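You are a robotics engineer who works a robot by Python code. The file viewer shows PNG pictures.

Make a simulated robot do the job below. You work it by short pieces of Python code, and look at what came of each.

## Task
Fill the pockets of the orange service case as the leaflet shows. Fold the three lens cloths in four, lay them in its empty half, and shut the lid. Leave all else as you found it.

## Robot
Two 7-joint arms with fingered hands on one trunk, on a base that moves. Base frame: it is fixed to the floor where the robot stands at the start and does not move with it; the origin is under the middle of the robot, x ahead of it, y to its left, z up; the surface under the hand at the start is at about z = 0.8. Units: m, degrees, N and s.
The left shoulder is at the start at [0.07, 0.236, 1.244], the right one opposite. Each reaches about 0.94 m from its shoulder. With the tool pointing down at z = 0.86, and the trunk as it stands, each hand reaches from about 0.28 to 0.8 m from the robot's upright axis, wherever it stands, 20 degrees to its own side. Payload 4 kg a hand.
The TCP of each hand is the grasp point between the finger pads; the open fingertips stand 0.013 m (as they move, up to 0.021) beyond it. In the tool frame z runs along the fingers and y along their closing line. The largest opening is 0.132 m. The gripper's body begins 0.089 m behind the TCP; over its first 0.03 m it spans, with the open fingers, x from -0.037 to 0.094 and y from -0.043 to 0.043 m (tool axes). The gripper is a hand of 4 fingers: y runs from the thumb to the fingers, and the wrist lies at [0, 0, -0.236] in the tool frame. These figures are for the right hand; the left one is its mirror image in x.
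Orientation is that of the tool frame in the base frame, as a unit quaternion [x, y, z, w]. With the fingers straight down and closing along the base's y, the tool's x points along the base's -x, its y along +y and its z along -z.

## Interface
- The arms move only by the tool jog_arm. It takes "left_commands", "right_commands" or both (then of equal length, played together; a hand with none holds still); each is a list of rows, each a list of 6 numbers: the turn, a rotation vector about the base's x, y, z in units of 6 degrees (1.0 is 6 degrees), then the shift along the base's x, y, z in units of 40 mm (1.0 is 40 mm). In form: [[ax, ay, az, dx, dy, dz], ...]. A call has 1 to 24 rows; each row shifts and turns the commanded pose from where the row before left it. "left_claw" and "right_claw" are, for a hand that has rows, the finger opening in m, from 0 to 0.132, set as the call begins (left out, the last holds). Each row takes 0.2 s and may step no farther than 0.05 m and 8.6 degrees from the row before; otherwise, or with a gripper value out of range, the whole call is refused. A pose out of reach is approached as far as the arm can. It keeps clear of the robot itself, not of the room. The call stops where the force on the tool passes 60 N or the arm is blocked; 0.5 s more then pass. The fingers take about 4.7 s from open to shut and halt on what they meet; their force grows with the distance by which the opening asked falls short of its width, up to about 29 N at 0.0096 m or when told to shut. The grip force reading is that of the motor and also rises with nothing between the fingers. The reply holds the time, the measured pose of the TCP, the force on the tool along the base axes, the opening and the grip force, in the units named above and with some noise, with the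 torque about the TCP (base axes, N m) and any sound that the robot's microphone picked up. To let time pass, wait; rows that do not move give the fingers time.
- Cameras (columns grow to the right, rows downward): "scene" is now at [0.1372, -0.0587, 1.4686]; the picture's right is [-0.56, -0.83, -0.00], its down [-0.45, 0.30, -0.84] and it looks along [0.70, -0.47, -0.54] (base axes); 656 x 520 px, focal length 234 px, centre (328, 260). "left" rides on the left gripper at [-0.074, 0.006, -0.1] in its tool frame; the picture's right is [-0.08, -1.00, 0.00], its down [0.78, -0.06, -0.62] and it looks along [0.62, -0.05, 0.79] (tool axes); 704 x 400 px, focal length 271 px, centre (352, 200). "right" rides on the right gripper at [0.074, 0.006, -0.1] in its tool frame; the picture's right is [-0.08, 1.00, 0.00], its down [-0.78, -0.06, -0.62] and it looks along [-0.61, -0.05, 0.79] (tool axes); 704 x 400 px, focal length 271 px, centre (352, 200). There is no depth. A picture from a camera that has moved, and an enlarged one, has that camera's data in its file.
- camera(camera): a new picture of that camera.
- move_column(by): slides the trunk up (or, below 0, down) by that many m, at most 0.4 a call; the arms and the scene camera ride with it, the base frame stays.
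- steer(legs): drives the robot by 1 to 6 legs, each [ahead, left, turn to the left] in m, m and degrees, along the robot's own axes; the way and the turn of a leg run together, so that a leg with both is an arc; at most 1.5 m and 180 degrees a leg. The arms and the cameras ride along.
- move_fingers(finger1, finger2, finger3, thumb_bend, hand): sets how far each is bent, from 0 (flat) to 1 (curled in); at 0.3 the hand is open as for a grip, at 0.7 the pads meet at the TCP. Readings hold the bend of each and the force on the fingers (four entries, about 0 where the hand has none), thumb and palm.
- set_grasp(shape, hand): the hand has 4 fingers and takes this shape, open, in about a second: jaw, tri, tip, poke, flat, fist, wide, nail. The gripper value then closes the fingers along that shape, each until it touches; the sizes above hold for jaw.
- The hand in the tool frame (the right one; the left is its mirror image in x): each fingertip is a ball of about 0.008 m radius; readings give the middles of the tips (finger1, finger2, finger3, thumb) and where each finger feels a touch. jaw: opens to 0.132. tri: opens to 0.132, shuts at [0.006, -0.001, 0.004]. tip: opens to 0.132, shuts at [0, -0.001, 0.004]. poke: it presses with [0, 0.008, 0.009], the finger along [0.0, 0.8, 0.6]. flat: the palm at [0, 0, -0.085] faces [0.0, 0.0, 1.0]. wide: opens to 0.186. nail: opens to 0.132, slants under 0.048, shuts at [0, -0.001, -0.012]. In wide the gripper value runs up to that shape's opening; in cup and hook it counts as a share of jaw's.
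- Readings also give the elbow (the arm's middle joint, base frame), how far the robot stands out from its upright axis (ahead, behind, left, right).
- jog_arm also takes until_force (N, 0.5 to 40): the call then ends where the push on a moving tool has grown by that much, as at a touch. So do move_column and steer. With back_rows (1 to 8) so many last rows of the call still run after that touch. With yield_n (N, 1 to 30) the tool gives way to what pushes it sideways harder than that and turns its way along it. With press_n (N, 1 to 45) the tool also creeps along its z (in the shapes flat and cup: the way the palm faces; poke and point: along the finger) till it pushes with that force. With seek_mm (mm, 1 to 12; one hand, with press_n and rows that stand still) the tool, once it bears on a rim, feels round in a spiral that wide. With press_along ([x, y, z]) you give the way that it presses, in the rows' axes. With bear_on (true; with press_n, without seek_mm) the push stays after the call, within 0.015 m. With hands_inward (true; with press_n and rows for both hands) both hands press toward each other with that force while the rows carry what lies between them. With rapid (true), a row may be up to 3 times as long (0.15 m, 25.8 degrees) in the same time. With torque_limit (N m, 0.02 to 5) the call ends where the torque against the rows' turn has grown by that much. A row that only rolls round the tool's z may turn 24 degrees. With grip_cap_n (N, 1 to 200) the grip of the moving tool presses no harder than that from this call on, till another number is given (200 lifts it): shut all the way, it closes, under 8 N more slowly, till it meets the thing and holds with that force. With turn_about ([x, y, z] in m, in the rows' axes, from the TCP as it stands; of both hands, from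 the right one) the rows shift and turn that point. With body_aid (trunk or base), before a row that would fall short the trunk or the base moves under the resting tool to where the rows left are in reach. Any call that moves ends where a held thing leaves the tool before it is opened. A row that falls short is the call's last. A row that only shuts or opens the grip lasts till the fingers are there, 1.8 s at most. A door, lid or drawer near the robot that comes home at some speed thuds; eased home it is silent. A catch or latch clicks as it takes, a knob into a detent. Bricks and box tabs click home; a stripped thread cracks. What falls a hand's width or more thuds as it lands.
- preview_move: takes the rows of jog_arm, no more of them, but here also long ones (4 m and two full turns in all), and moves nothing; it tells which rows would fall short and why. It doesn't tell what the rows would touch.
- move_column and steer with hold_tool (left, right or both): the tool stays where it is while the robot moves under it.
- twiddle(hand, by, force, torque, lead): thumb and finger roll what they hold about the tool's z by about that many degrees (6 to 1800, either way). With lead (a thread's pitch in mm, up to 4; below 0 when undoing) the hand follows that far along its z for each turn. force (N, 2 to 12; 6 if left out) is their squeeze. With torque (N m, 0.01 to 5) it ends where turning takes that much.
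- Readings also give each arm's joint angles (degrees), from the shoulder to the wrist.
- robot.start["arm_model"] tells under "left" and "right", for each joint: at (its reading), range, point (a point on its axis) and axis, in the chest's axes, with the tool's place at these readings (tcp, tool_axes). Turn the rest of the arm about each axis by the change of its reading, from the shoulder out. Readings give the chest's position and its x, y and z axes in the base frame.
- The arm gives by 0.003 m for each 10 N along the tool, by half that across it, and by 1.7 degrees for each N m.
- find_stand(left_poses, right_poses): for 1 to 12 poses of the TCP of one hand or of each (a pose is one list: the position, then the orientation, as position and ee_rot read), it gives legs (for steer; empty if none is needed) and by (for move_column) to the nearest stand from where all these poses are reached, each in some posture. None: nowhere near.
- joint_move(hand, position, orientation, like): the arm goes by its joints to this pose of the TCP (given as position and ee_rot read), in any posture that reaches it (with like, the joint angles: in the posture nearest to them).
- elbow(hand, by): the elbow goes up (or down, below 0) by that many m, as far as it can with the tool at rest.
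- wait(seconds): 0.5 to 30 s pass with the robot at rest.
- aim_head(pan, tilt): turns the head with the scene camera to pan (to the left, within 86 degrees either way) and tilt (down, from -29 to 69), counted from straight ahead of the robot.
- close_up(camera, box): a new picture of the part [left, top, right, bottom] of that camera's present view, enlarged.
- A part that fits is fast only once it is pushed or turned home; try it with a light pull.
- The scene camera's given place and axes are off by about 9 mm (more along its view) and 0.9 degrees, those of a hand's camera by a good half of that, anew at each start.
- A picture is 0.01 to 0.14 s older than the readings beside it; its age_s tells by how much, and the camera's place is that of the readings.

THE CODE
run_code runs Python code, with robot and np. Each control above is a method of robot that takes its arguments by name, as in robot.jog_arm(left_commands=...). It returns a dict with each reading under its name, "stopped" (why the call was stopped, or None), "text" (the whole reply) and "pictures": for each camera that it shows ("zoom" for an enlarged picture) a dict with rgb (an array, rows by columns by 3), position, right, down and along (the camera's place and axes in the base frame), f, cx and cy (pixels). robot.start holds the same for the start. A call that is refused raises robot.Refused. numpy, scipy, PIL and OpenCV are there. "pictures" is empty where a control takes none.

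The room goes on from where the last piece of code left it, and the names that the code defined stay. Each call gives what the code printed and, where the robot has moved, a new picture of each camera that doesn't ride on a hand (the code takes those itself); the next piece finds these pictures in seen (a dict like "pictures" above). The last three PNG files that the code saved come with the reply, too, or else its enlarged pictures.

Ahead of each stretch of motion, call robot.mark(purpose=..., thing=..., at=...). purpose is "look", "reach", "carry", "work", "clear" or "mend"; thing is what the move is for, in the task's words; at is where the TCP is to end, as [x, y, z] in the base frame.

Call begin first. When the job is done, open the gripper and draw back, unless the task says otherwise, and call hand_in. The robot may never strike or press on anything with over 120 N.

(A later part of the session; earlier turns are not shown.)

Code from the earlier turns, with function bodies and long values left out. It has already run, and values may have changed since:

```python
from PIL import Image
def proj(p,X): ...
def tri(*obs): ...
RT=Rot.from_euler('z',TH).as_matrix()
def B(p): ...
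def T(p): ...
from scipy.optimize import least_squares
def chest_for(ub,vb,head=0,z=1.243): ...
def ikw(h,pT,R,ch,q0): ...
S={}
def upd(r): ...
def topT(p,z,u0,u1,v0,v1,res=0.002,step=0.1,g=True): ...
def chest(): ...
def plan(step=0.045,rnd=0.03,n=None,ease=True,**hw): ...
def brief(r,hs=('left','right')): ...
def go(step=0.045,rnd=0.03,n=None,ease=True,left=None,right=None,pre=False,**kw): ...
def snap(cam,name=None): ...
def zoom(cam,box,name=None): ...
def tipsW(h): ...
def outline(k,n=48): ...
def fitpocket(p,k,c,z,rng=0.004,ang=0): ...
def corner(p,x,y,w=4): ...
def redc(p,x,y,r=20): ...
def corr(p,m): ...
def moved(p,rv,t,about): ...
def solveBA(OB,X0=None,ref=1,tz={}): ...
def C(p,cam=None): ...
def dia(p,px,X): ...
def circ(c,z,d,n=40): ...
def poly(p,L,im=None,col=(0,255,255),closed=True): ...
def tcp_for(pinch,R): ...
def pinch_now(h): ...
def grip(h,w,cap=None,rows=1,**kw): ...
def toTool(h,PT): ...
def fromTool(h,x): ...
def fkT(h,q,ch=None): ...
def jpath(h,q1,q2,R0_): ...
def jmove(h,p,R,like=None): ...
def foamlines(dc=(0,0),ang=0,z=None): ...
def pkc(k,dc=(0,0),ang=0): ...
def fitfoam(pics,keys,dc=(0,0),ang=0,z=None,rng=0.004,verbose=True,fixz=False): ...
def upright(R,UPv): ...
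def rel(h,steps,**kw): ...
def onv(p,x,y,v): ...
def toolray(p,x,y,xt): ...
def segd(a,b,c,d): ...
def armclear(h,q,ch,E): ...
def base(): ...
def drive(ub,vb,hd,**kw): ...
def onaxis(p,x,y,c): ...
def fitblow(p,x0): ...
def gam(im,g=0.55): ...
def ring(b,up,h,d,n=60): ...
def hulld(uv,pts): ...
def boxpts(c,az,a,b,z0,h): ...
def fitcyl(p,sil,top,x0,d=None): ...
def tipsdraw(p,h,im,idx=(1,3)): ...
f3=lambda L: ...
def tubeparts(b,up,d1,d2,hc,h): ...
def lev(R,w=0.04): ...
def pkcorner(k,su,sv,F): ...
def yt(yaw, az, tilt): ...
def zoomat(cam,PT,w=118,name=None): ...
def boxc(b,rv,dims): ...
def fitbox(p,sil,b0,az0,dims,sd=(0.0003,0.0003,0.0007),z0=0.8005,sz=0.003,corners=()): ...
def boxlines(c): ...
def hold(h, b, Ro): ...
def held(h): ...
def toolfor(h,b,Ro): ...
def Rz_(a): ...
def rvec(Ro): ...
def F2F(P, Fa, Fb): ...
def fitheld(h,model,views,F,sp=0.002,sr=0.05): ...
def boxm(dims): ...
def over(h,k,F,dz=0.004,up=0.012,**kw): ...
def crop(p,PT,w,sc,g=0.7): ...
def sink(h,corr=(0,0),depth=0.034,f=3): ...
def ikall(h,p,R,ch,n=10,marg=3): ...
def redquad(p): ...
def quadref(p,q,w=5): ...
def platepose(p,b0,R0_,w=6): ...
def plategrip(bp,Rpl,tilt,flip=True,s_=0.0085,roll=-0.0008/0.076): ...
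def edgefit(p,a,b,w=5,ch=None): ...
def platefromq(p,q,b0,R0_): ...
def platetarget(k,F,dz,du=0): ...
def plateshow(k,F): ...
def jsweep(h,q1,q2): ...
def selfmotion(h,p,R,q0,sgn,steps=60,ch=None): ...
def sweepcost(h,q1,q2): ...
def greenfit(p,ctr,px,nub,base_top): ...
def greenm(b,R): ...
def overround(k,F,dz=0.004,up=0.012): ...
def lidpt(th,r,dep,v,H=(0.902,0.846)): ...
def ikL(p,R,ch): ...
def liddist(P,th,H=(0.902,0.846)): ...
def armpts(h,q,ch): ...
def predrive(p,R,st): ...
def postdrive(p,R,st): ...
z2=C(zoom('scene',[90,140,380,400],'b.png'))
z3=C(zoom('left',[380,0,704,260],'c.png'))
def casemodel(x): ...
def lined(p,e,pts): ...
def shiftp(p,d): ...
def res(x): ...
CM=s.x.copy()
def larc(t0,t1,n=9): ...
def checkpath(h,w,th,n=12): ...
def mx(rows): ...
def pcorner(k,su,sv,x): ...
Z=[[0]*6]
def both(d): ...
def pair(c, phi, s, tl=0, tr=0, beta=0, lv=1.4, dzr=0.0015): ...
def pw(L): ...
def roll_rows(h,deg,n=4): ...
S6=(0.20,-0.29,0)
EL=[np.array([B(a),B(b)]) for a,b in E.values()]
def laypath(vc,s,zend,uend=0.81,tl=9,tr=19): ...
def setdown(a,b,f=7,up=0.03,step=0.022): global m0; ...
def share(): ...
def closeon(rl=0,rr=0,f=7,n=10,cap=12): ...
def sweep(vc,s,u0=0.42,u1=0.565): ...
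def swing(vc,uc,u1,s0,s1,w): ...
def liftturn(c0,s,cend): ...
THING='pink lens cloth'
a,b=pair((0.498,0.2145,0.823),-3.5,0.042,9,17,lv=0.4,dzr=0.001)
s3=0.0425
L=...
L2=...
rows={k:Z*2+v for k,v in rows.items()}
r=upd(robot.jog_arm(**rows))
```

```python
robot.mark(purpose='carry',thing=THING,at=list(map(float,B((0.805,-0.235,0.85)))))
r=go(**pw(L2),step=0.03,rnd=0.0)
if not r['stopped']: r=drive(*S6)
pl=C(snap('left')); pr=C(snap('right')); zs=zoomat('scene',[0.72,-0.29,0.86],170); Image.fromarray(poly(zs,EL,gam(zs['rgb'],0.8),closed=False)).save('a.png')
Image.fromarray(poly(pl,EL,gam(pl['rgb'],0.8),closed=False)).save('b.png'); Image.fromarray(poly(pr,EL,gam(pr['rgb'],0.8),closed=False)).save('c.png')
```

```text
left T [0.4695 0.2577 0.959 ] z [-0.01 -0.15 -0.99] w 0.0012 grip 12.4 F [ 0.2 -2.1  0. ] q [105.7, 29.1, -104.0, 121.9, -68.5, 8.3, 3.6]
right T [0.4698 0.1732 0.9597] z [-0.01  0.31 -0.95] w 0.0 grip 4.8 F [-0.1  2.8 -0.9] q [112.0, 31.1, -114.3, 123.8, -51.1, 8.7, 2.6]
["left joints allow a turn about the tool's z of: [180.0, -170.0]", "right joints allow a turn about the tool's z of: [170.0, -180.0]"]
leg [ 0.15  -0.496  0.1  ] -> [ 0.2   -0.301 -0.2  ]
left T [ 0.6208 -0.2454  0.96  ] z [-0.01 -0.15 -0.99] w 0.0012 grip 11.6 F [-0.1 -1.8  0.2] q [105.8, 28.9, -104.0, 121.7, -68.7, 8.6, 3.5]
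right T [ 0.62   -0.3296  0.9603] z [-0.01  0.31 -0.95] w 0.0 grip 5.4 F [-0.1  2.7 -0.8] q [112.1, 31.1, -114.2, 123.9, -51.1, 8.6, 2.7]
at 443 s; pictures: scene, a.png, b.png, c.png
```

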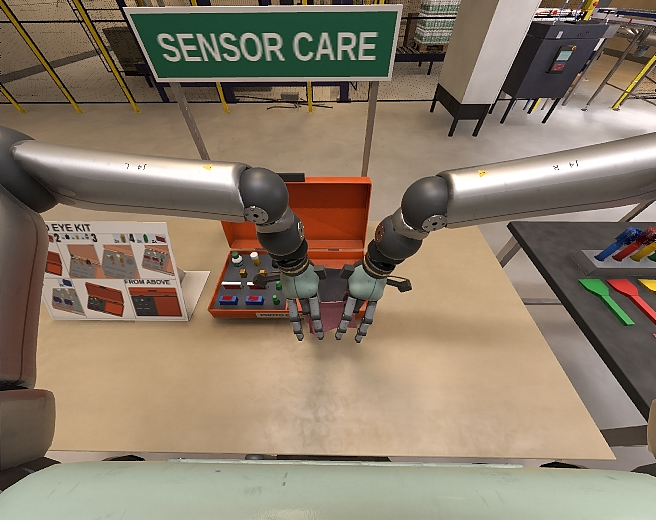

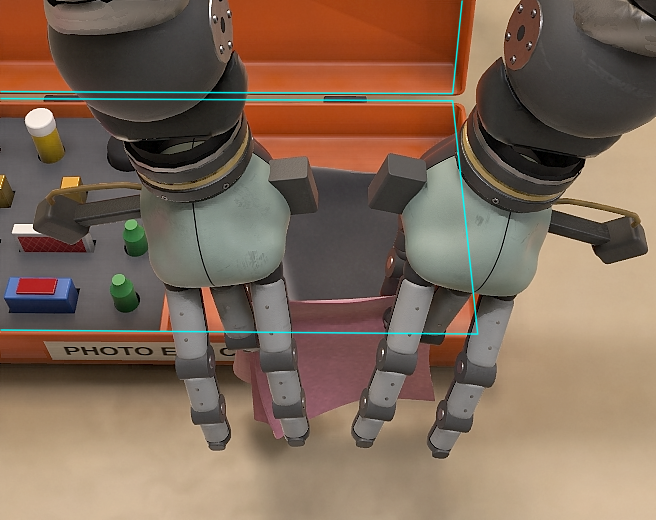

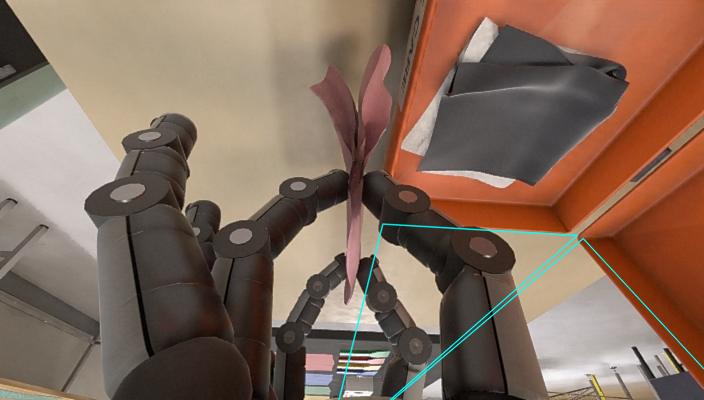

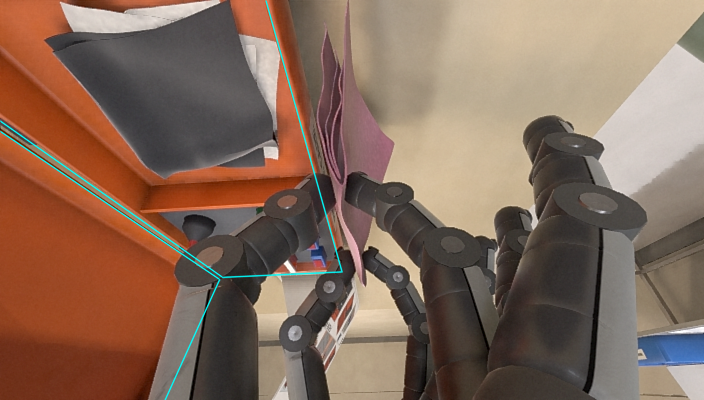

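```python
print(T(tri((pl,528,186),(pr,47,38))[0]),T(tri((pl,419,171),(pr,229,1))[0]),T(tri((pl,628,82),(pr,163,177))[0]))
L=laypath(-0.278,0.0417,0.849,uend=0.807,tl=9,tr=18)
r=go(**pw(L),step=0.014,rnd=0.015)
pl=C(snap('left')); pr=C(snap('right')); Image.fromarray(gam(pl['rgb'],0.8)).save('b.png'); Image.fromarray(gam(pr['rgb'],0.8)).save('c.png')
zs=zoomat('scene',[0.76,-0.28,0.83],130); Image.fromarray(gam(zs['rgb'],0.8)).save('a.png')
```

```text
[ 0.8262 -0.3543  0.8255] [ 0.7022 -0.3585  0.8038] [ 0.8203 -0.2262  0.8479]
left T [ 0.8086 -0.238   0.849 ] z [-0.18 -0.15 -0.97] w 0.0012 grip 12.1 F [-0.3 -3.   0.2] q [94.0, 7.1, -120.6, 57.5, -64.6, 32.5, -36.6]
right T [ 0.8083 -0.3199  0.8495] z [-0.18  0.31 -0.94] w 0.0 grip 12.6 F [-0.1  3.8 -1. ] q [96.1, 7.5, -126.4, 62.0, -47.7, 39.0, -27.5]
["left joints allow a turn about the tool's z of: [160.0, -220.0]", "right joints allow a turn about the tool's z of: [230.0, -160.0]"]
at 449 s; pictures: scene, b.png, c.png, a.png
```

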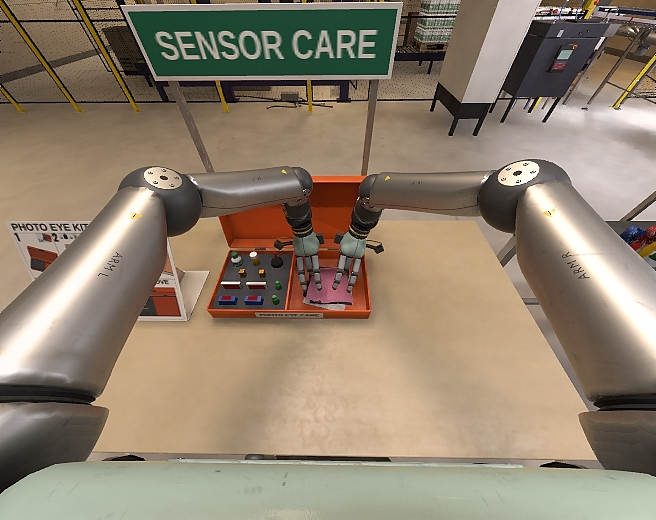

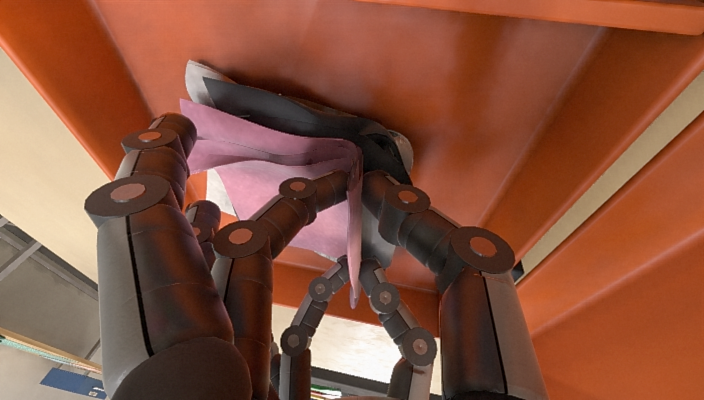

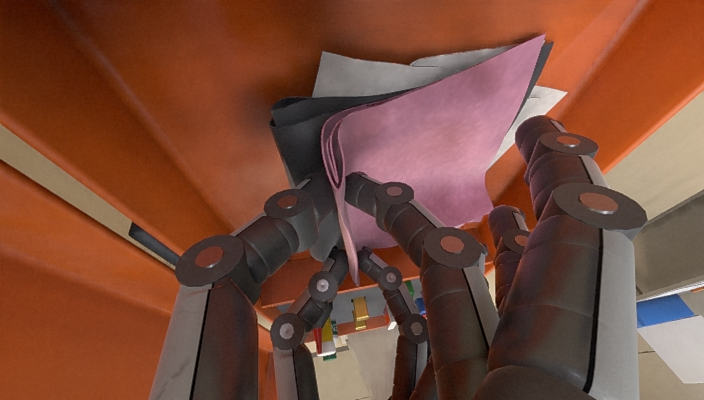

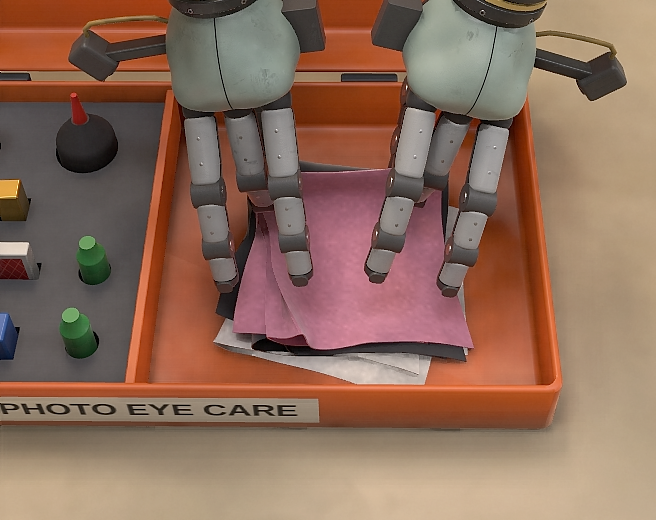

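```python
robot.mark(purpose='clear',thing=THING,at=list(map(float,B((0.79,-0.222,0.93)))))
r=upd(robot.jog_arm(left_commands=Z*5,right_commands=Z*5,left_claw=0.032,right_claw=0.032))
r=go(**pw([pair((0.816,-0.279,0.89),90,0.044,9,17,9),pair((0.79,-0.28,0.932),90,0.057,6,11,5)]),step=0.02,rnd=0.012)
pl=C(snap('left','b.png')); pr=C(snap('right','c.png'))
a_=topT(pl,0.83,0.65,0.91,-0.42,-0.14,0.0005,0.05); b_=topT(pr,0.83,0.65,0.91,-0.42,-0.14,0.0005,0.05); Image.fromarray(np.hstack([a_,b_])).save('a.png')
# tab from the earlier pair of views
d1,d2=CM[9:12],CM[12:15]
for l_,s_ in (((272,276),(238,108)),((429,172),(317,81)),((262,267),(237,104)),((420,159),(313,77))):
    X,e=tri((shiftp(z3,d1),*l_),(shiftp(z2,d2),*s_)); P=T(X); t=CM[7]; du,dz=P[0]-CM[0],P[2]-CM[2]
    print(P.round(4),e,'r',round(-du*np.cos(t)+dz*np.sin(t),4),'dep',round(du*np.sin(t)+dz*np.cos(t),4))
```

```text
left T [ 0.7903 -0.2228  0.932 ] z [-0.11 -0.1  -0.99] w 0.0316 grip 0.0 F [-0.  -0.2  0.2] q [103.6, 14.6, -115.0, 74.6, -70.5, 26.6, -29.6]
right T [ 0.7896 -0.3368  0.9332] z [-0.12  0.19 -0.97] w 0.0336 grip 0.1 F [ 0.7  1.1 -1.2] q [107.7, 11.2, -123.2, 76.3, -56.3, 33.9, -21.2]
["left joints allow a turn about the tool's z of: [160.0, -210.0]", "right joints allow a turn about the tool's z of: [210.0, -170.0]"]
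[ 0.9619 -0.1164  1.1093] [0.0006, 0.0006] r 0.2628 dep 0.0052
[ 0.9598 -0.211   1.1087] [0.0013, 0.0013] r 0.2618 dep 0.0033
[ 0.9684 -0.1161  1.1095] [0.0022, 0.0022] r 0.2643 dep 0.0115
[ 0.9681 -0.2093  1.1098] [0.0008, 0.0008] r 0.2645 dep 0.0112
at 453 s; pictures: scene, b.png, c.png, a.png
```

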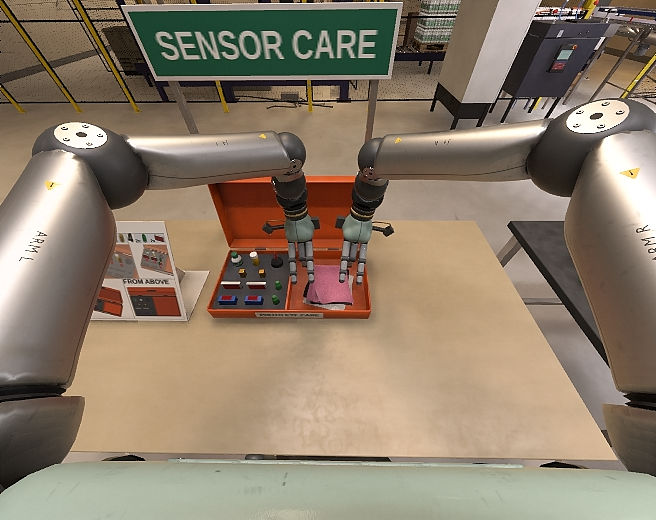

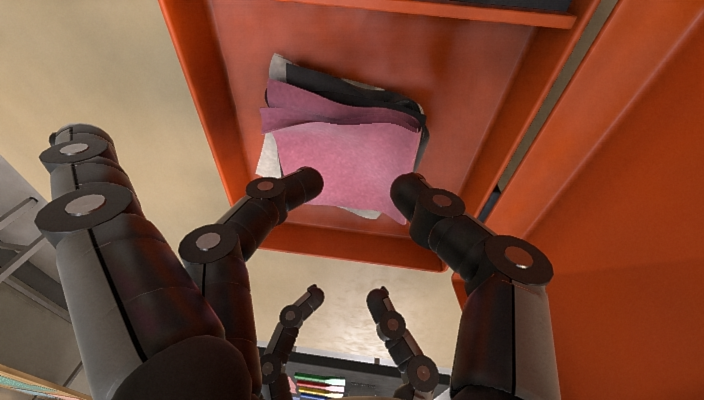

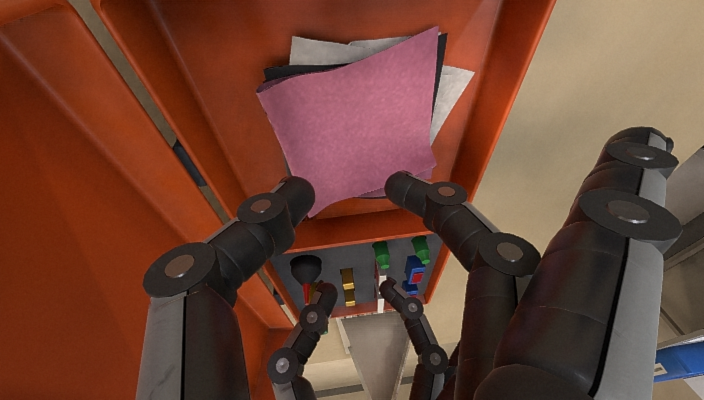

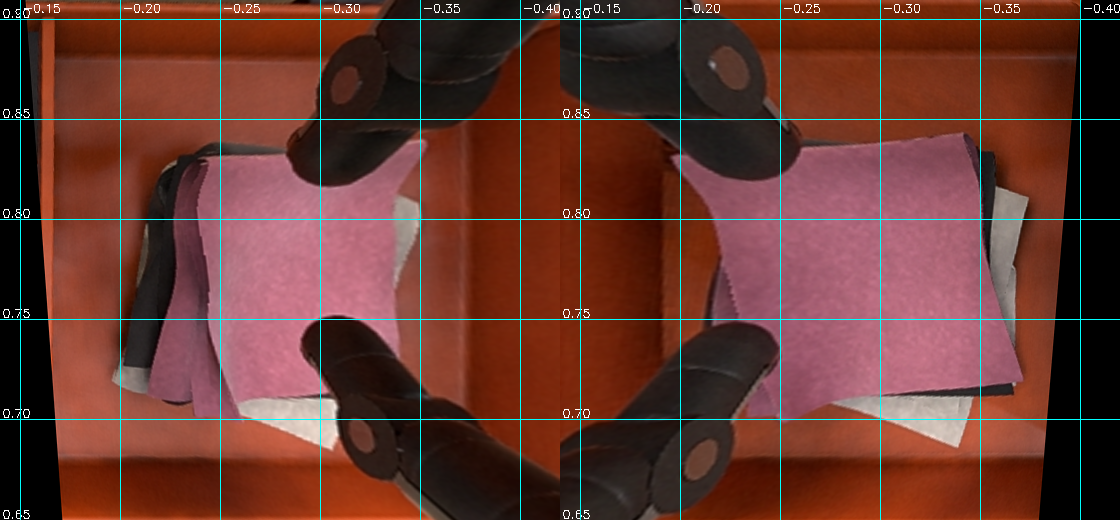

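```python
print('pink corners',T(tri((pl,419,128),(pr,310,217))[0]),T(tri((pl,404,223),(pr,256,93))[0]))
zs=zoomat('scene',[0.78,-0.06,0.84],110,'a.png')
HG=(0.902,0.851); vT=-0.163
def Rt(t,az=0): return yt(90+az,az,t)
def at(tipT,R,local): return np.array(tipT)-T(R@np.array(local))
wC=0.026; thL=(0,-(wC/2+0.010),0.004); fiL=(0,wC/2+0.008,0.005)
def lidpath(az=0):
    o=[]
    for th,t in ((101.7,32),(92,31),(83,30),(74,29)): R=Rt(t,az); o.append((at(lidpt(th,0.2565,0.022,vT,HG),R,thL),R))
    for th,t in ((62,31),(53,35),(45,40),(35,44),(25,47),(15,49),(7,50),(0,50)): R=Rt(t,az); o.append((at(lidpt(th,0.256,-0.005,vT,HG),R,fiL),R))
    return o
print(base(),chest()[0])
for h in ('right','left'):
  for st in (base(),(0.22,-0.22,0)):
    ch=chest_for(*st,1.25); q=np.array(S[h+'_joint angles']); print(h,np.round(st,2))
    for p,R in lidpath():
        q,e,a=ikw(h,p,R,ch,q); print('  ',p.round(3),q.round().astype(int),round(e,3))
```

```text
pink corners [ 0.8255 -0.2274  0.8541] [ 0.8396 -0.3446  0.8358]
(np.float64(0.19983761059295244), np.float64(-0.3011107095280729), -0.1999999999999993) [ 0.09   -0.3507  1.2448]
right [ 0.2 -0.3 -0.2]
   [ 0.954 -0.163  1.089] [ 83 -20 -34  31 -61 -72 -83] 0.009
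   [ 0.911 -0.163  1.098] [ 92 -20 -54  29 -81 -51 -55] 0.005
   [ 0.871 -0.163  1.1  ] [ 86 -20 -42  34 -81 -64 -59] 0.039
   [ 0.83  -0.163  1.096] [ 82 -20 -41  39 -81 -67 -58] 0.072
   [ 0.793 -0.163  1.09 ] [  50  -19  -42   87   -1 -112 -134] 0.011
   [ 0.758 -0.163  1.069] [  46  -14  -50   97    0 -112 -129] 0.011
   [ 0.73  -0.163  1.046] [  45   -8  -59  104    0 -112 -121] 0.006
   [ 0.701 -0.163  1.012] [  45   -4  -68  108    0 -112 -112] 0.001
   [ 0.679 -0.163  0.973] [  47    0  -78  110    0 -110 -102] 0.0
   [ 0.663 -0.163  0.932] [  49    2  -87  109    0 -107  -93] 0.0
   [ 0.657 -0.163  0.897] [  50    2  -93  107    1 -104  -87] 0.0
   [ 0.656 -0.163  0.865] [  50    2  -97  104    1 -101  -84] 0.0
right [ 0.22 -0.22  0.  ]
   [ 0.954 -0.163  1.089] [ 119  -10 -126   60  -57   14  -15] 0.0
   [ 0.911 -0.163  1.098] [ 123   -6 -123   72  -59   12   -9] 0.0
   [ 0.871 -0.163  1.1  ] [ 126   -4 -119   81  -61   10   -4] 0.0
   [ 0.83  -0.163  1.096] [ 127   -2 -117   89  -63    9    1] 0.0
   [ 0.793 -0.163  1.09 ] [ 129   -1 -115   99  -64    4    9] 0.0
   [ 0.758 -0.163  1.069] [ 129   -2 -114  108  -66   -3   19] 0.0
   [ 0.73  -0.163  1.046] [ 129   -6 -115  115  -68  -11   30] 0.0
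   [ 0.701 -0.163  1.012] [ 127  -13 -116  120  -71  -18   42] 0.0
   [ 0.679 -0.163  0.973] [ 120  -20 -118  121  -79  -25   53] 0.0
   [ 0.663 -0.163  0.932] [ 112  -20 -122  120  -81  -32   54] 0.011
   [ 0.657 -0.163  0.897] [ 106  -20 -125  118  -81  -38   53] 0.016
   [ 0.656 -0.163  0.865] [ 100  -20 -128  114  -81  -43   51] 0.017
left [ 0.2 -0.3 -0.2]
   [ 0.954 -0.163  1.089] [ 116   19 -118   75  -60    2  -32] 0.0
   [ 0.911 -0.163  1.098] [ 119   23 -116   86  -64    1  -27] 0.0
   [ 0.871 -0.163  1.1  ] [ 122   26 -115   95  -66    0  -22] 0.0
   [ 0.83  -0.163  1.096] [ 123   29 -114  103  -68   -1  -16] 0.0
   [ 0.793 -0.163  1.09 ] [ 125   32 -113  114  -69   -5   -9] 0.0
   [ 0.758 -0.163  1.069] [ 124   33 -114  125  -70  -14   -1] 0.0
   [ 0.73  -0.163  1.046] [ 123   31 -116  133  -72  -25    9] 0.0
   [ 0.701 -0.163  1.012] [ 119   26 -121  140  -75  -36   23] 0.0
   [ 0.679 -0.163  0.973] [ 114   16 -127  141  -81  -47   39] 0.005
   [ 0.663 -0.163  0.932] [ 113   -2 -141  141  -81  -54   61] 0.0
   [ 0.657 -0.163  0.897] [ 107   -4 -144  137  -81  -57   62] 0.005
   [ 0.656 -0.163  0.865] [ 100    0 -144  132  -81  -62   56] 0.007
left [ 0.22 -0.22  0.  ]
   [ 0.954 -0.163  1.089] [ 116   10 -115   74  -63    1  -24] 0.0
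   [ 0.911 -0.163  1.098] [ 119   13 -113   84  -66    0  -19] 0.0
   [ 0.871 -0.163  1.1  ] [ 121   16 -111   93  -69    0  -13] 0.0
   [ 0.83  -0.163  1.096] [ 122   18 -110  101  -71   -1   -7] 0.0
   [ 0.793 -0.163  1.09 ] [ 123   19 -109  111  -72   -4    1] 0.0
   [ 0.758 -0.163  1.069] [ 123   18 -110  121  -74  -12   12] 0.0
   [ 0.73  -0.163  1.046] [ 122   15 -112  129  -76  -21   24] 0.0
   [ 0.701 -0.163  1.012] [ 120    6 -116  135  -81  -29   39] 0.0
   [ 0.679 -0.163  0.973] [ 119   -7 -125  137  -81  -36   56] 0.0
   [ 0.663 -0.163  0.932] [ 116  -20 -134  135  -81  -40   70] 0.0
   [ 0.657 -0.163  0.897] [ 110  -20 -138  132  -81  -44   70] 0.007
   [ 0.656 -0.163  0.865] [ 104  -20 -141  128  -81  -48   68] 0.009
at 453 s; pictures: a.png
```

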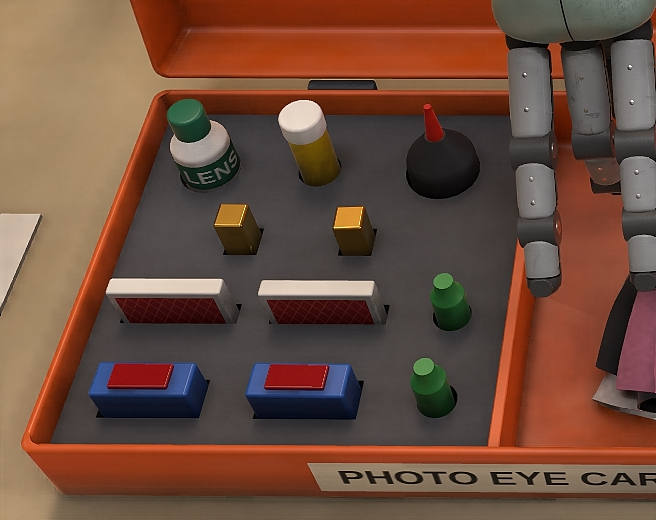

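```python
for cz in (1.245,1.19):
  ch=chest_for(*base(),cz)
  for az in (0,-8,-15):
    for te in (38,44,50):
        q=np.array([123,31,-116,133,-72,-25,9.]); o=[]
        for th,t in ((45,min(40,te)),(30,(40+te)/2),(15,te),(0,te),(-4,te)):
            R=Rt(t,az); q,e,a=ikw('left',at(lidpt(th,0.256,-0.005,vT,HG),R,fiL),R,ch,q); o.append((int(q[1]),int(q[3]),int(q[4]),round(e*1000)))
        print(cz,az,te,o)
```

```text
1.245 0 38 [(32, 131, -71, 0), (27, 138, -73, 0), (22, 138, -73, 0), (20, 132, -69, 0), (20, 130, -66, 0)]
1.245 0 44 [(31, 133, -71, 0), (25, 140, -75, 0), (15, 140, -80, 0), (11, 133, -79, 0), (11, 130, -77, 0)]
1.245 0 50 [(31, 133, -71, 0), (23, 140, -80, 2), (-5, 140, -80, 2), (0, 132, -80, 7), (1, 130, -80, 7)]
1.245 -8 38 [(37, 133, -66, 0), (34, 139, -66, 0), (31, 139, -65, 0), (30, 134, -56, 0), (30, 132, -51, 0)]
1.245 -8 44 [(37, 134, -66, 0), (38, 140, -78, 0), (33, 140, -80, 1), (34, 135, -60, 0), (32, 133, -47, 0)]
1.245 -8 50 [(37, 134, -66, 0), (37, 140, -80, 6), (20, 140, -80, 8), (18, 134, -79, 0), (11, 132, -68, 0)]
1.245 -15 38 [(42, 133, -61, 0), (41, 140, -60, 0), (39, 140, -56, 0), (39, 134, -42, 0), (39, 132, -36, 0)]
1.245 -15 44 [(43, 134, -60, 0), (47, 140, -80, 1), (48, 140, -80, 3), (57, 136, -28, 0), (57, 134, -13, 0)]
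1.245 -15 50 [(43, 134, -60, 0), (47, 140, -80, 7), (26, 140, -80, 9), (35, 137, 12, 0), (35, 134, 14, 0)]
1.19 0 38 [(33, 131, -73, 0), (30, 140, -75, 0), (27, 140, -80, 4), (24, 138, -79, 0), (23, 136, -78, 0)]
1.19 0 44 [(33, 132, -74, 0), (30, 140, -80, 3), (20, 140, -80, 16), (11, 140, -80, 0), (10, 137, -80, 0)]
1.19 0 50 [(33, 132, -74, 0), (27, 140, -80, 10), (7, 140, -80, 25), (-9, 140, -80, 2), (-6, 138, -80, 4)]
1.19 -8 38 [(38, 132, -69, 0), (39, 140, -78, 0), (37, 140, -80, 8), (36, 139, -77, 0), (36, 137, -74, 0)]
1.19 -8 44 [(39, 133, -69, 0), (39, 140, -80, 7), (34, 140, -80, 21), (31, 140, -80, 1), (32, 139, -77, 0)]
1.19 -8 50 [(39, 133, -69, 0), (38, 140, -80, 15), (27, 140, -80, 33), (10, 140, -80, 7), (5, 139, -80, 0)]
1.19 -15 38 [(43, 132, -65, 0), (46, 140, -80, 1), (44, 140, -80, 9), (46, 139, -73, 0), (47, 137, -68, 0)]
1.19 -15 44 [(44, 134, -64, 0), (46, 140, -80, 8), (46, 140, -80, 23), (48, 140, -80, 3), (52, 139, -68, 0)]
1.19 -15 50 [(44, 134, -64, 0), (46, 140, -80, 16), (48, 140, -80, 35), (20, 140, -80, 9), (42, 140, 0, 3)]
at 453 s; pictures: none, as the robot has not moved
```

```python
THING='lid of the service case'
wC=0.04; thL=(0,-(wC/2+0.010),0.004)
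R1=Rt(32); pG=at(lidpt(101.7,0.2565,0.028,vT,HG),R1,thL); pA=at(lidpt(101.7,0.295,0.028,vT,HG),R1,thL); print(pG,pA)
wl=[(np.array([0.80,-0.20,1.0]),Rt(10)),(np.array([0.85,-0.175,1.115]),Rt(28)),(pA+[-0.04,0,0.012],R1),(pA,R1)]
wr=[(np.array([0.72,-0.40,0.96]),yt(90,0,0)),(np.array([0.58,-0.50,0.96]),yt(90,0,0))]
go(left=wl,right=wr,step=0.025,rnd=0.03,pre=True)
checkpath('left',wl,101.7,10)
```

```text
[ 0.9539 -0.163   1.084 ] [ 0.9617 -0.163   1.1217]
16 rows; every row is in reach
left fingertips at the last pose, as now bent (base frame): [[0.769, -0.429, 1.078], [0.832, -0.477, 1.104], [0.752, -0.472, 1.077], [0.87, -0.491, 1.133]]
right fingertips at the last pose, as now bent (base frame): [[0.269, -0.655, 0.971], [0.352, -0.66, 0.955], [0.285, -0.611, 0.971], [0.398, -0.677, 0.957]]
[ 0.79  -0.223  0.932] [ 103   14 -115   73  -70   27  -30] 0.0 fore 0.157 hand 0.134 pts 0.055 umax 0.87
[ 0.794 -0.214  0.958] [ 107   17 -114   81  -71   21  -25] 0.0 fore 0.19 hand 0.145 pts 0.063 umax 0.869
[ 0.798 -0.206  0.983] [ 110   19 -113   88  -71   15  -21] 0.0 fore 0.222 hand 0.156 pts 0.071 umax 0.868
[ 0.806 -0.197  1.013] [ 114   21 -112   92  -72   10  -19] 0.0 fore 0.251 hand 0.163 pts 0.076 umax 0.87
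[ 0.82  -0.19   1.047] [ 117   23 -112   94  -72    8  -19] 0.0 fore 0.275 hand 0.164 pts 0.077 umax 0.879
[ 0.836 -0.182  1.082] [ 120   24 -111   96  -72    5  -19] 0.0 fore 0.298 hand 0.17 pts 0.093 umax 0.887
[ 0.855 -0.175  1.111] [ 123   25 -111   95  -71    3  -20] 0.0 fore 0.312 hand 0.173 pts 0.09 umax 0.901
[ 0.888 -0.169  1.125] [ 122   24 -112   89  -69    2  -25] 0.0 fore 0.305 hand 0.16 pts 0.063 umax 0.931
[ 0.925 -0.164  1.13 ] [ 121   22 -114   81  -67    3  -29] 0.0 fore 0.289 hand 0.142 pts 0.039 umax 0.965
[ 0.962 -0.163  1.122] [ 119   18 -116   71  -64    5  -34] 0.0 fore 0.264 hand 0.12 pts 0.03 umax 1.001
at 453 s; pictures: scene
```

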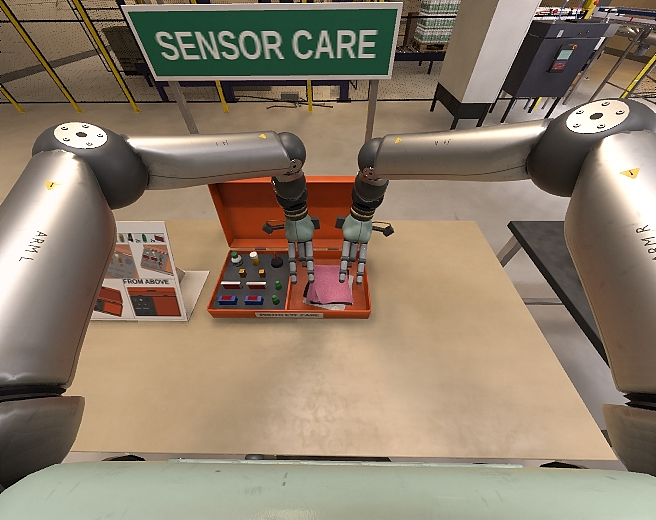

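```python
robot.mark(purpose='reach',thing=THING,at=list(map(float,B(pG))))
r=upd(robot.set_grasp(shape='jaw',hand='left'))
r=go(left=wl,right=wr,step=0.025,rnd=0.03,left_claw=wC)
def tablines(th,H=None):
    H=H or HG; c=[B(lidpt(th,r_,d_,v_,H)) for v_ in (-0.116,-0.211) for r_,d_ in ((0.24,0.003),(0.264,0.003),(0.264,0.012),(0.24,0.012))]
    c=np.array(c); L=[c[:4],c[4:]]+[c[[i,i+4]] for i in range(4)]
    for r_,d_ in ((0.24,0),(0.24,0.0495)): L.append(np.array([B(lidpt(th,r_,d_,v_,H)) for v_ in (-0.10,-0.40)]))
    return L
pl=C(snap('left')); Image.fromarray(poly(pl,tablines(101.7),gam(pl['rgb'],0.8))).save('b.png')
zt=zoomat('left',lidpt(101.7,0.26,0.008,vT,HG),280); Image.fromarray(poly(zt,tablines(101.7),gam(zt['rgb'],0.7))).save('c.png')
zs=zoomat('scene',lidpt(101.7,0.26,0.008,vT,HG),110); Image.fromarray(poly(zs,tablines(101.7),gam(zs['rgb'],0.7))).save('a.png')
print((tipsW('left')@RT).round(4))
```

```text
left T [ 0.9621 -0.1635  1.1217] z [ 0.53 -0.   -0.85] w 0.0394 grip 0.1 F [-0.2 -0.1  0.1] q [117.7, 18.9, -113.6, 72.1, -64.8, 3.4, -35.2]
right T [ 0.5798 -0.5004  0.9593] z [ 0.  0. -1.] w 0.0336 grip 0.1 F [ 0.5  0.6 -0.4] q [124.6, 42.3, -125.8, 136.4, -64.6, 9.2, -1.9]
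["left joints allow a turn about the tool's z of: [150.0, -220.0]", "right joints allow a turn about the tool's z of: [170.0, -170.0]"]
[[ 0.942  -0.1409  1.1028]
 [ 0.9412 -0.1637  1.1026]
 [ 0.9411 -0.1864  1.1027]
 [ 0.9884 -0.1633  1.1341]]
at 458 s; pictures: scene, b.png, c.png, a.png
```

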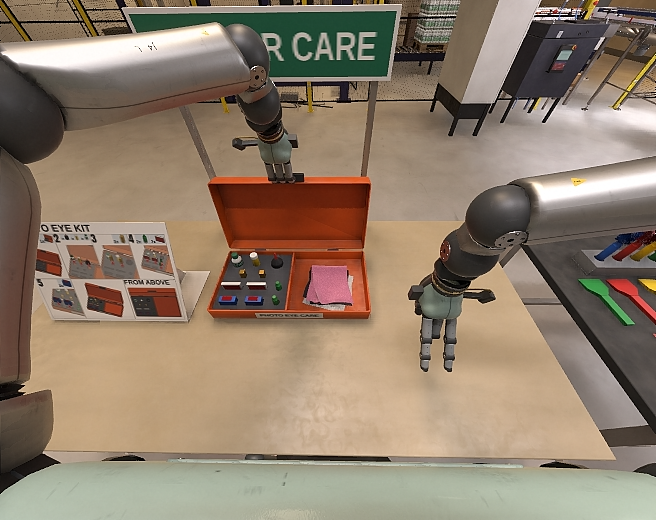

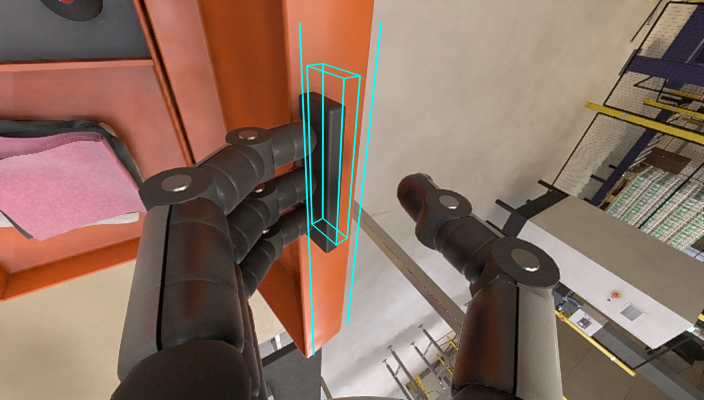

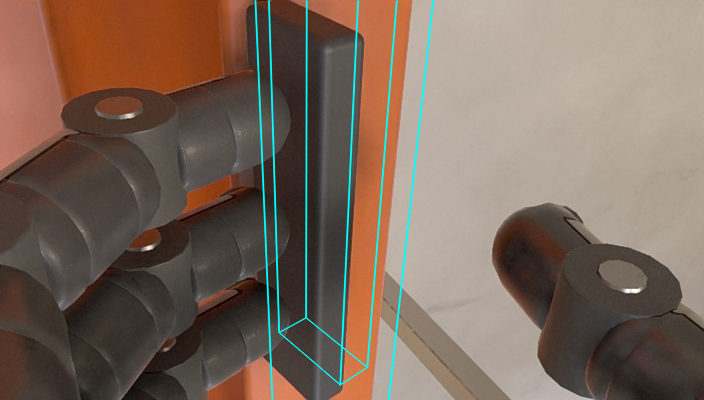

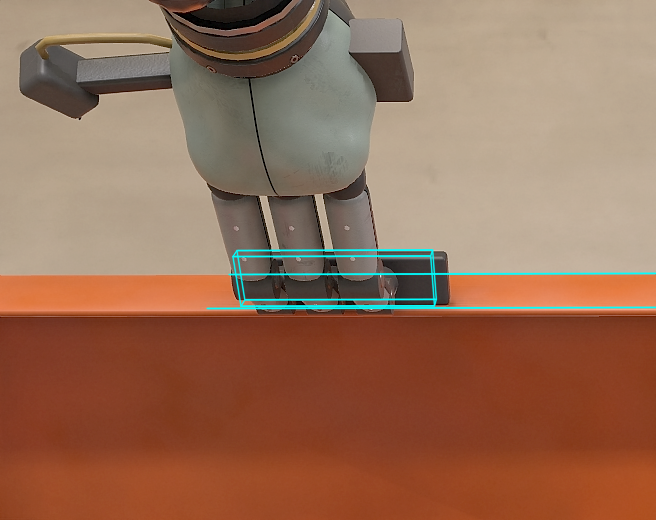

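```python
zt=C(zoom('left',[170,70,520,269])); Image.fromarray(gam(zt['rgb'],0.7)).save('c.png')
Image.fromarray(gam(pl['rgb'],0.8)).save('b.png'); Image.fromarray(poly(pl,EL,gam(pl['rgb'],0.8),closed=False)).save('a.png')
```

```text
at 458 s; pictures: c.png, b.png, a.png
```

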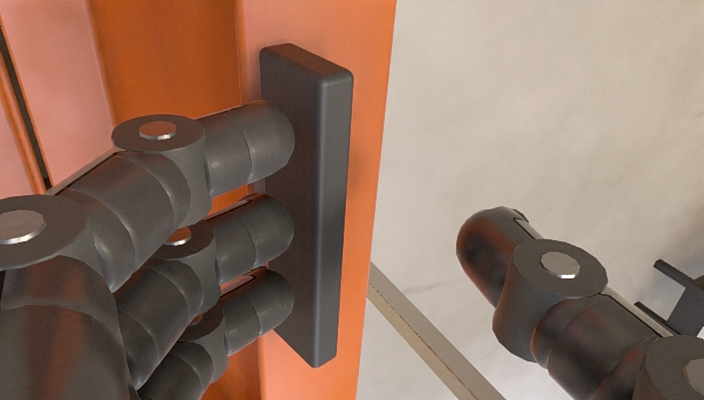

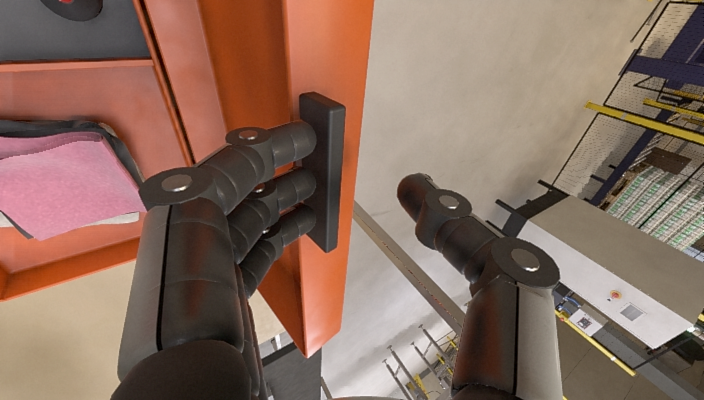

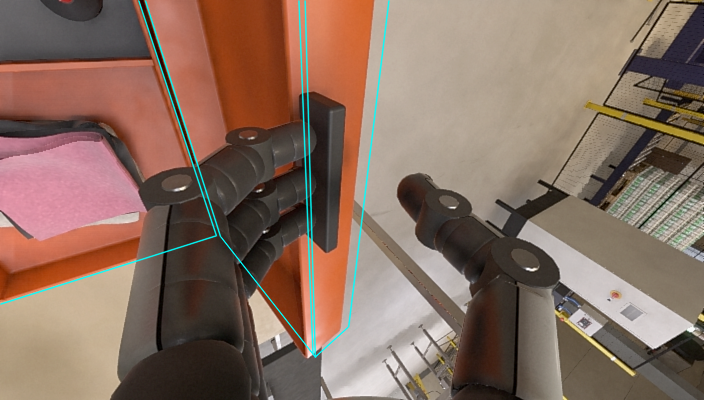

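```python
OB2=[(pl,'bB',[(140,2),(163,70),(186,140)]),(pl,'lB',[(146,2),(169,72),(193,148)]),(pl,'bR',[(0,301),(130,263)]),(zt,'lFi',[(236,0),(242,100),(258,350),(261,398)]),(zt,'oF',[(396,0),(372,262),(358,398)]),(pl,'eR',[(312,355),(340,331)]),(pl,'lR',[(262,298),(303,353)])]
TC=[((0,0,1),(259,50)),((0,1,1),(290,41)),((1,0,1),(322,78)),((1,1,1),(355,72)),((1,0,-1),(314,370)),((1,1,-1),(337,357))]
def tabpt(x,i,j,s_):
    uH,vC,zH,psi,W,D,g,th,dep=x[:9]; r_=(g+D,x[9])[i]; d_=(x[10],x[11])[j]
    return np.array([uH,vC,zH])+Rz_(np.degrees(psi))@np.array([-r_*np.cos(th)+d_*np.sin(th),s_*x[12]/2,r_*np.sin(th)+d_*np.cos(th)])
x0=np.r_[CM[:9],0.264,0.003,0.012,0.095]; x0[2]=0.848
sd=np.array([0.01,0.01,0.004,0.01,0.001,0.001,0.001,0.02,0.001,0.003,0.003,0.003,0.003])
def res(x):
    E_=casemodel(x)
    return np.r_[np.concatenate([lined(p,E_[k],pts)/(1.5 if p is zt else 1) for p,k,pts in OB2]),np.concatenate([(proj(zt,B(tabpt(x,*i)))[0]-uv)/2 for i,uv in TC]),(x-x0)/sd]
s=least_squares(res,x0,x_scale=0.001); CM2=s.x.copy(); print(CM2.round(4),np.degrees(CM2[[3,7]])); print(s.fun.round(1))
print('tab top-front/back',tabpt(CM2,1,0,0),tabpt(CM2,1,1,0),'base',tabpt(CM2,0,0,0))
E2=casemodel(CM2); Lz=[np.array([B(a),B(b)]) for a,b in E2.values()]+[np.array([B(tabpt(CM2,i,j,s_)) for i,j in ((0,0),(1,0),(1,1),(0,1),(0,0))]) for s_ in (1,-1)]
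Image.fromarray(poly(pl,Lz,gam(pl['rgb'],0.8),closed=False)).save('a.png'); Image.fromarray(poly(zt,Lz,gam(zt['rgb'],0.7),closed=False)).save('c.png')
```

```text
[ 0.9041 -0.1746  0.8431 -0.0122  0.4763  0.2374  0.0044  1.7514  0.0492  0.2661  0.0027  0.012   0.092 ] [ -0.6993 100.3469]
[ 0.6 -0.6 -1.3  1.4 -0.1 -0.8  3.1  0.7  0.   0.1 -0.3 -0.3  1.4 -0.8 -1.   0.3  0.1  1.  -0.2 -0.6 -1.2 -0.1  0.6  0.3  0.3  0.1 -0.3  0.  -0.2 -0.2 -0.5
  0.1 -1.2 -1.2 -0.9 -1.   1.5  0.3 -1.2 -0.3  0.7 -0.1 -0.  -1. ]
tab top-front/back [ 0.9546 -0.1752  1.1044] [ 0.9637 -0.1753  1.1027] base [ 0.9502 -0.1751  1.0804]
at 458 s; pictures: a.png, c.png
```

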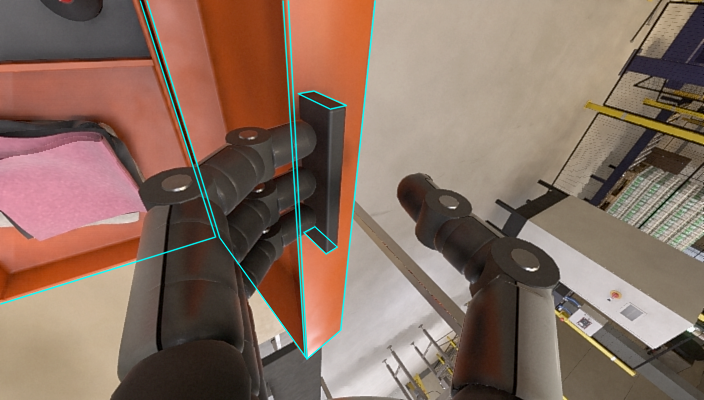

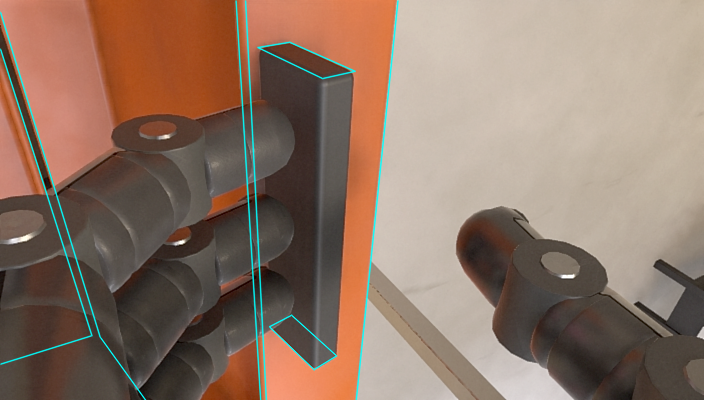

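```python
HG=(0.904,0.8435); vT=-0.174; TH0=100.3; rT=0.2585
pG=at(lidpt(TH0,rT,0.028,vT,HG),R1,thL); print(pG)
r=go(left=[(pG,R1)],step=0.012,until_force=3)
zt=C(zoom('left',[200,70,520,252])); Image.fromarray(poly(zt,Lz,gam(zt['rgb'],0.7),closed=False)).save('c.png')
def lidco(P,th):
    t=np.radians(th); du,dz=P[0]-HG[0],P[2]-HG[1]; return round(-du*np.cos(t)+dz*np.sin(t),4),round(du*np.sin(t)+dz*np.cos(t),4)
W_=tipsW('left')@RT; print([lidco(p,TH0) for p in W_],S['left_finger forces'])
wC=0.03; thL=(0,-(wC/2+0.010),0.004); fiL=(0,wC/2+0.008,0.005)
A_=[(at(lidpt(th,rT,0.022,vT,HG),Rt(t),thL),Rt(t)) for th,t in ((99,32),(92,31.5),(86,31),(80,30),(74,29.5))]
A_+=[(at(lidpt(th,rT-0.0005,-0.0055,vT,HG),Rt(t),fiL),Rt(t)) for th,t in ((63,31),(59,32.5),(55,34))]
go(left=A_,step=0.014,rnd=0.005,pre=True)
```

```text
[ 0.9502 -0.174   1.0803]
left T [ 0.9495 -0.1741  1.0797] z [ 0.53  0.   -0.85] w 0.0394 grip 0.2 F [ 0.1 -0.1 -0.1] q [115.3, 19.4, -115.0, 77.3, -62.3, -0.7, -30.3]
["left joints allow a turn about the tool's z of: [160.0, -210.0]"]
[(np.float64(0.2183), np.float64(-0.0141)), (np.float64(0.218), np.float64(-0.0146)), (np.float64(0.2181), np.float64(-0.0146)), (np.float64(0.2574), np.float64(0.0261))] [0.0, 0.0, 0.0, 0.0, 0.1, 0.0]
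16 rows; every row is in reach
left fingertips at the last pose, as now bent (base frame): [[0.652, -0.397, 1.049], [0.644, -0.419, 1.049], [0.636, -0.44, 1.049], [0.687, -0.435, 1.083]]
at 460 s; pictures: scene, c.png
```

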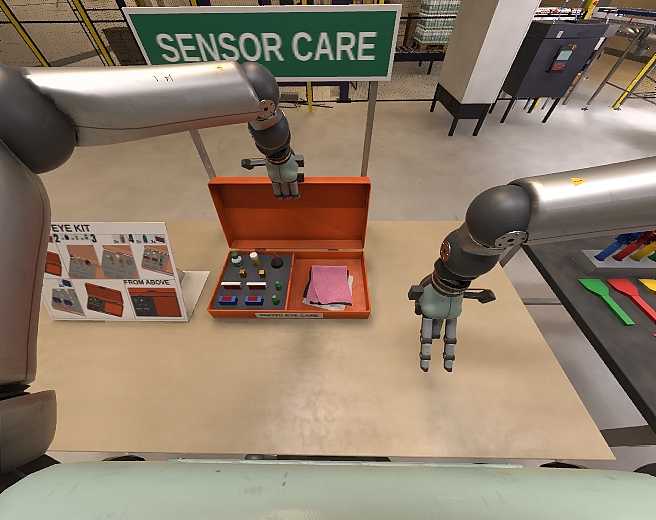

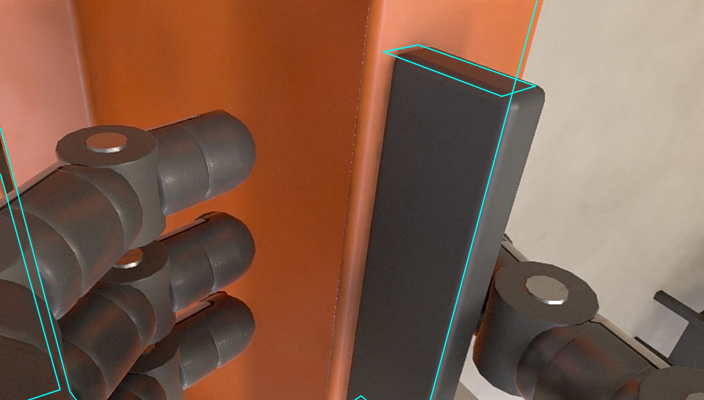

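```python
robot.mark(purpose='work',thing=THING,at=list(map(float,B(A_[-1][0]))))
r=go(left=A_,step=0.012,rnd=0.005,until_force=7,left_claw=wC)
W_=tipsW('left')@RT; print([lidco(p,55) for p in W_],S['left_finger forces'],S.get('left_touch'))
zt=C(zoom('left',[200,70,520,252])); 
CM3=CM2.copy(); CM3[7]=np.radians(55); E3=casemodel(CM3)
def lidlines(th):
    x=CM2.copy(); x[7]=np.radians(th); return [np.array([B(a),B(b)]) for k,(a,b) in casemodel(x).items()]+[np.array([B(tabpt(x,i,j,s_)) for i,j in ((0,0),(1,0),(1,1),(0,1),(0,0))]) for s_ in (1,-1)]
Image.fromarray(poly(zt,lidlines(55)[-2:],gam(zt['rgb'],0.7),closed=False)).save('c.png'); pl=C(snap('left','b.png'))
```

```text
left T [ 0.7681 -0.1733  1.069 ] z [ 0.56 -0.   -0.83] w 0.0296 grip 0.0 F [-0.5 -0.5 -0.5] q [121.7, 32.4, -109.9, 122.2, -72.7, -12.7, -1.5]
["left joints allow a turn about the tool's z of: [170.0, -170.0]"]
[(np.float64(0.2582), np.float64(-0.0051)), (np.float64(0.2574), np.float64(-0.0052)), (np.float64(0.2582), np.float64(-0.0053)), (np.float64(0.2587), np.float64(0.0436))] [0.2, 0.3, 0.3, 0.0, 0.1, 0.1] [None, [-0.0007, 0.0165, 0.0052], None, None]
at 469 s; pictures: scene, c.png, b.png
```

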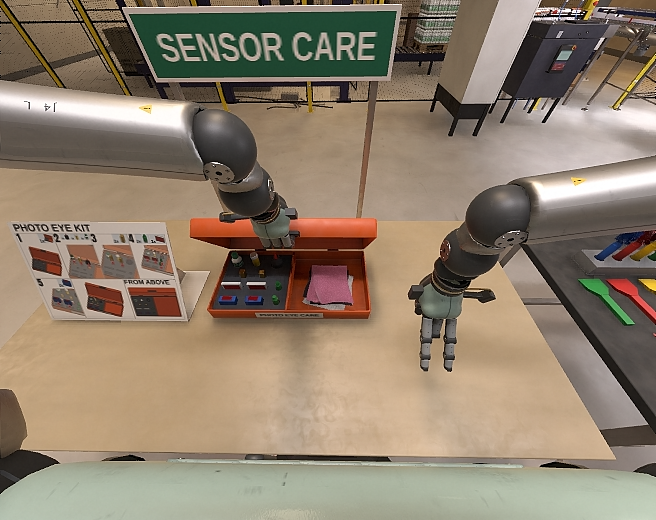

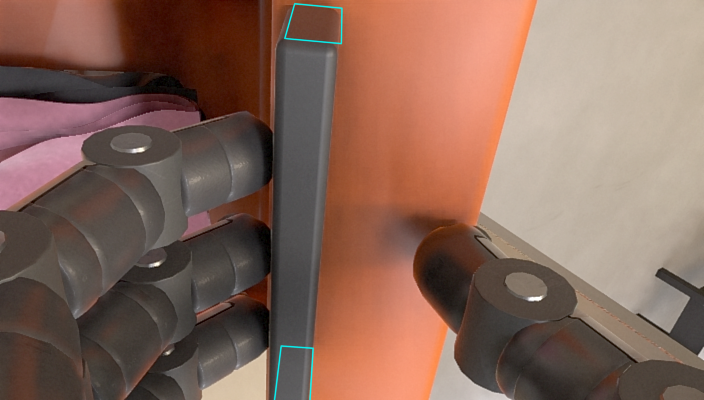

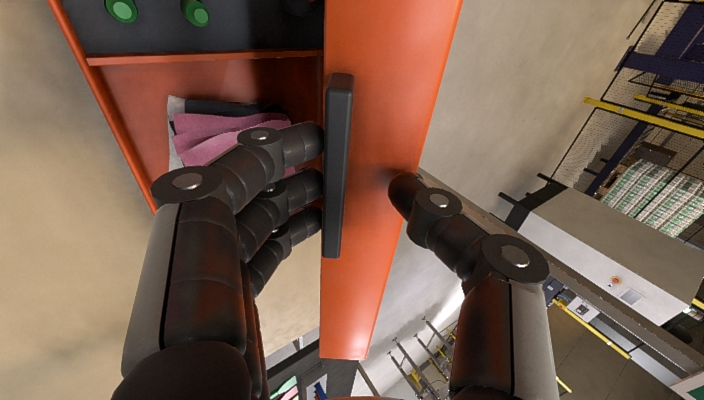

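```python
r=upd(robot.move_fingers(thumb_bend=0.25,hand='left')); print(S['left_fingertips'],S['left_finger forces'],S['left_bend'])
fiL=tuple(S['left_fingertips'][1]); fiL=(0,fiL[1],fiL[2]); thO=np.array(S['left_fingertips'][3])
def arcF(lst): return [(at(lidpt(th,0.2575,-0.0055,vT,HG),Rt(t),fiL),Rt(t)) for th,t in lst]
B_=arcF([(th,34+6*min(1,(55-th)/35)) for th in (50,45,40,35,30,25,20,15,10,6)])
for (p,R),th in zip(B_,(50,45,40,35,30,25,20,15,10,6)): print(th,lidco(p+T(R@thO),th),end='; ')
go(left=B_,step=0.014,rnd=0.0,pre=True)
```

```text
[[-0.0227, 0.023, 0.0048], [-0.0003, 0.0231, 0.0057], [0.0224, 0.0233, 0.005], [0.0003, -0.0488, 0.0065]] [0.2, 0.4, 0.3, 0.0, 0.0, 0.0] [0.61, 0.61, 0.61, 0.51]
50 (np.float64(0.2503), np.float64(0.066)); 45 (np.float64(0.2451), np.float64(0.0653)); 40 (np.float64(0.24), np.float64(0.0642)); 35 (np.float64(0.235), np.float64(0.0628)); 30 (np.float64(0.2302), np.float64(0.061)); 25 (np.float64(0.2254), np.float64(0.0589)); 20 (np.float64(0.2209), np.float64(0.0564)); 15 (np.float64(0.2156), np.float64(0.0529)); 10 (np.float64(0.2107), np.float64(0.0491)); 6 (np.float64(0.207), np.float64(0.0457)); 18 rows; every row is in reach
left fingertips at the last pose, as now bent (base frame): [[0.557, -0.363, 0.866], [0.549, -0.385, 0.866], [0.541, -0.407, 0.866], [0.601, -0.404, 0.911]]
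at 470 s; pictures: scene
```

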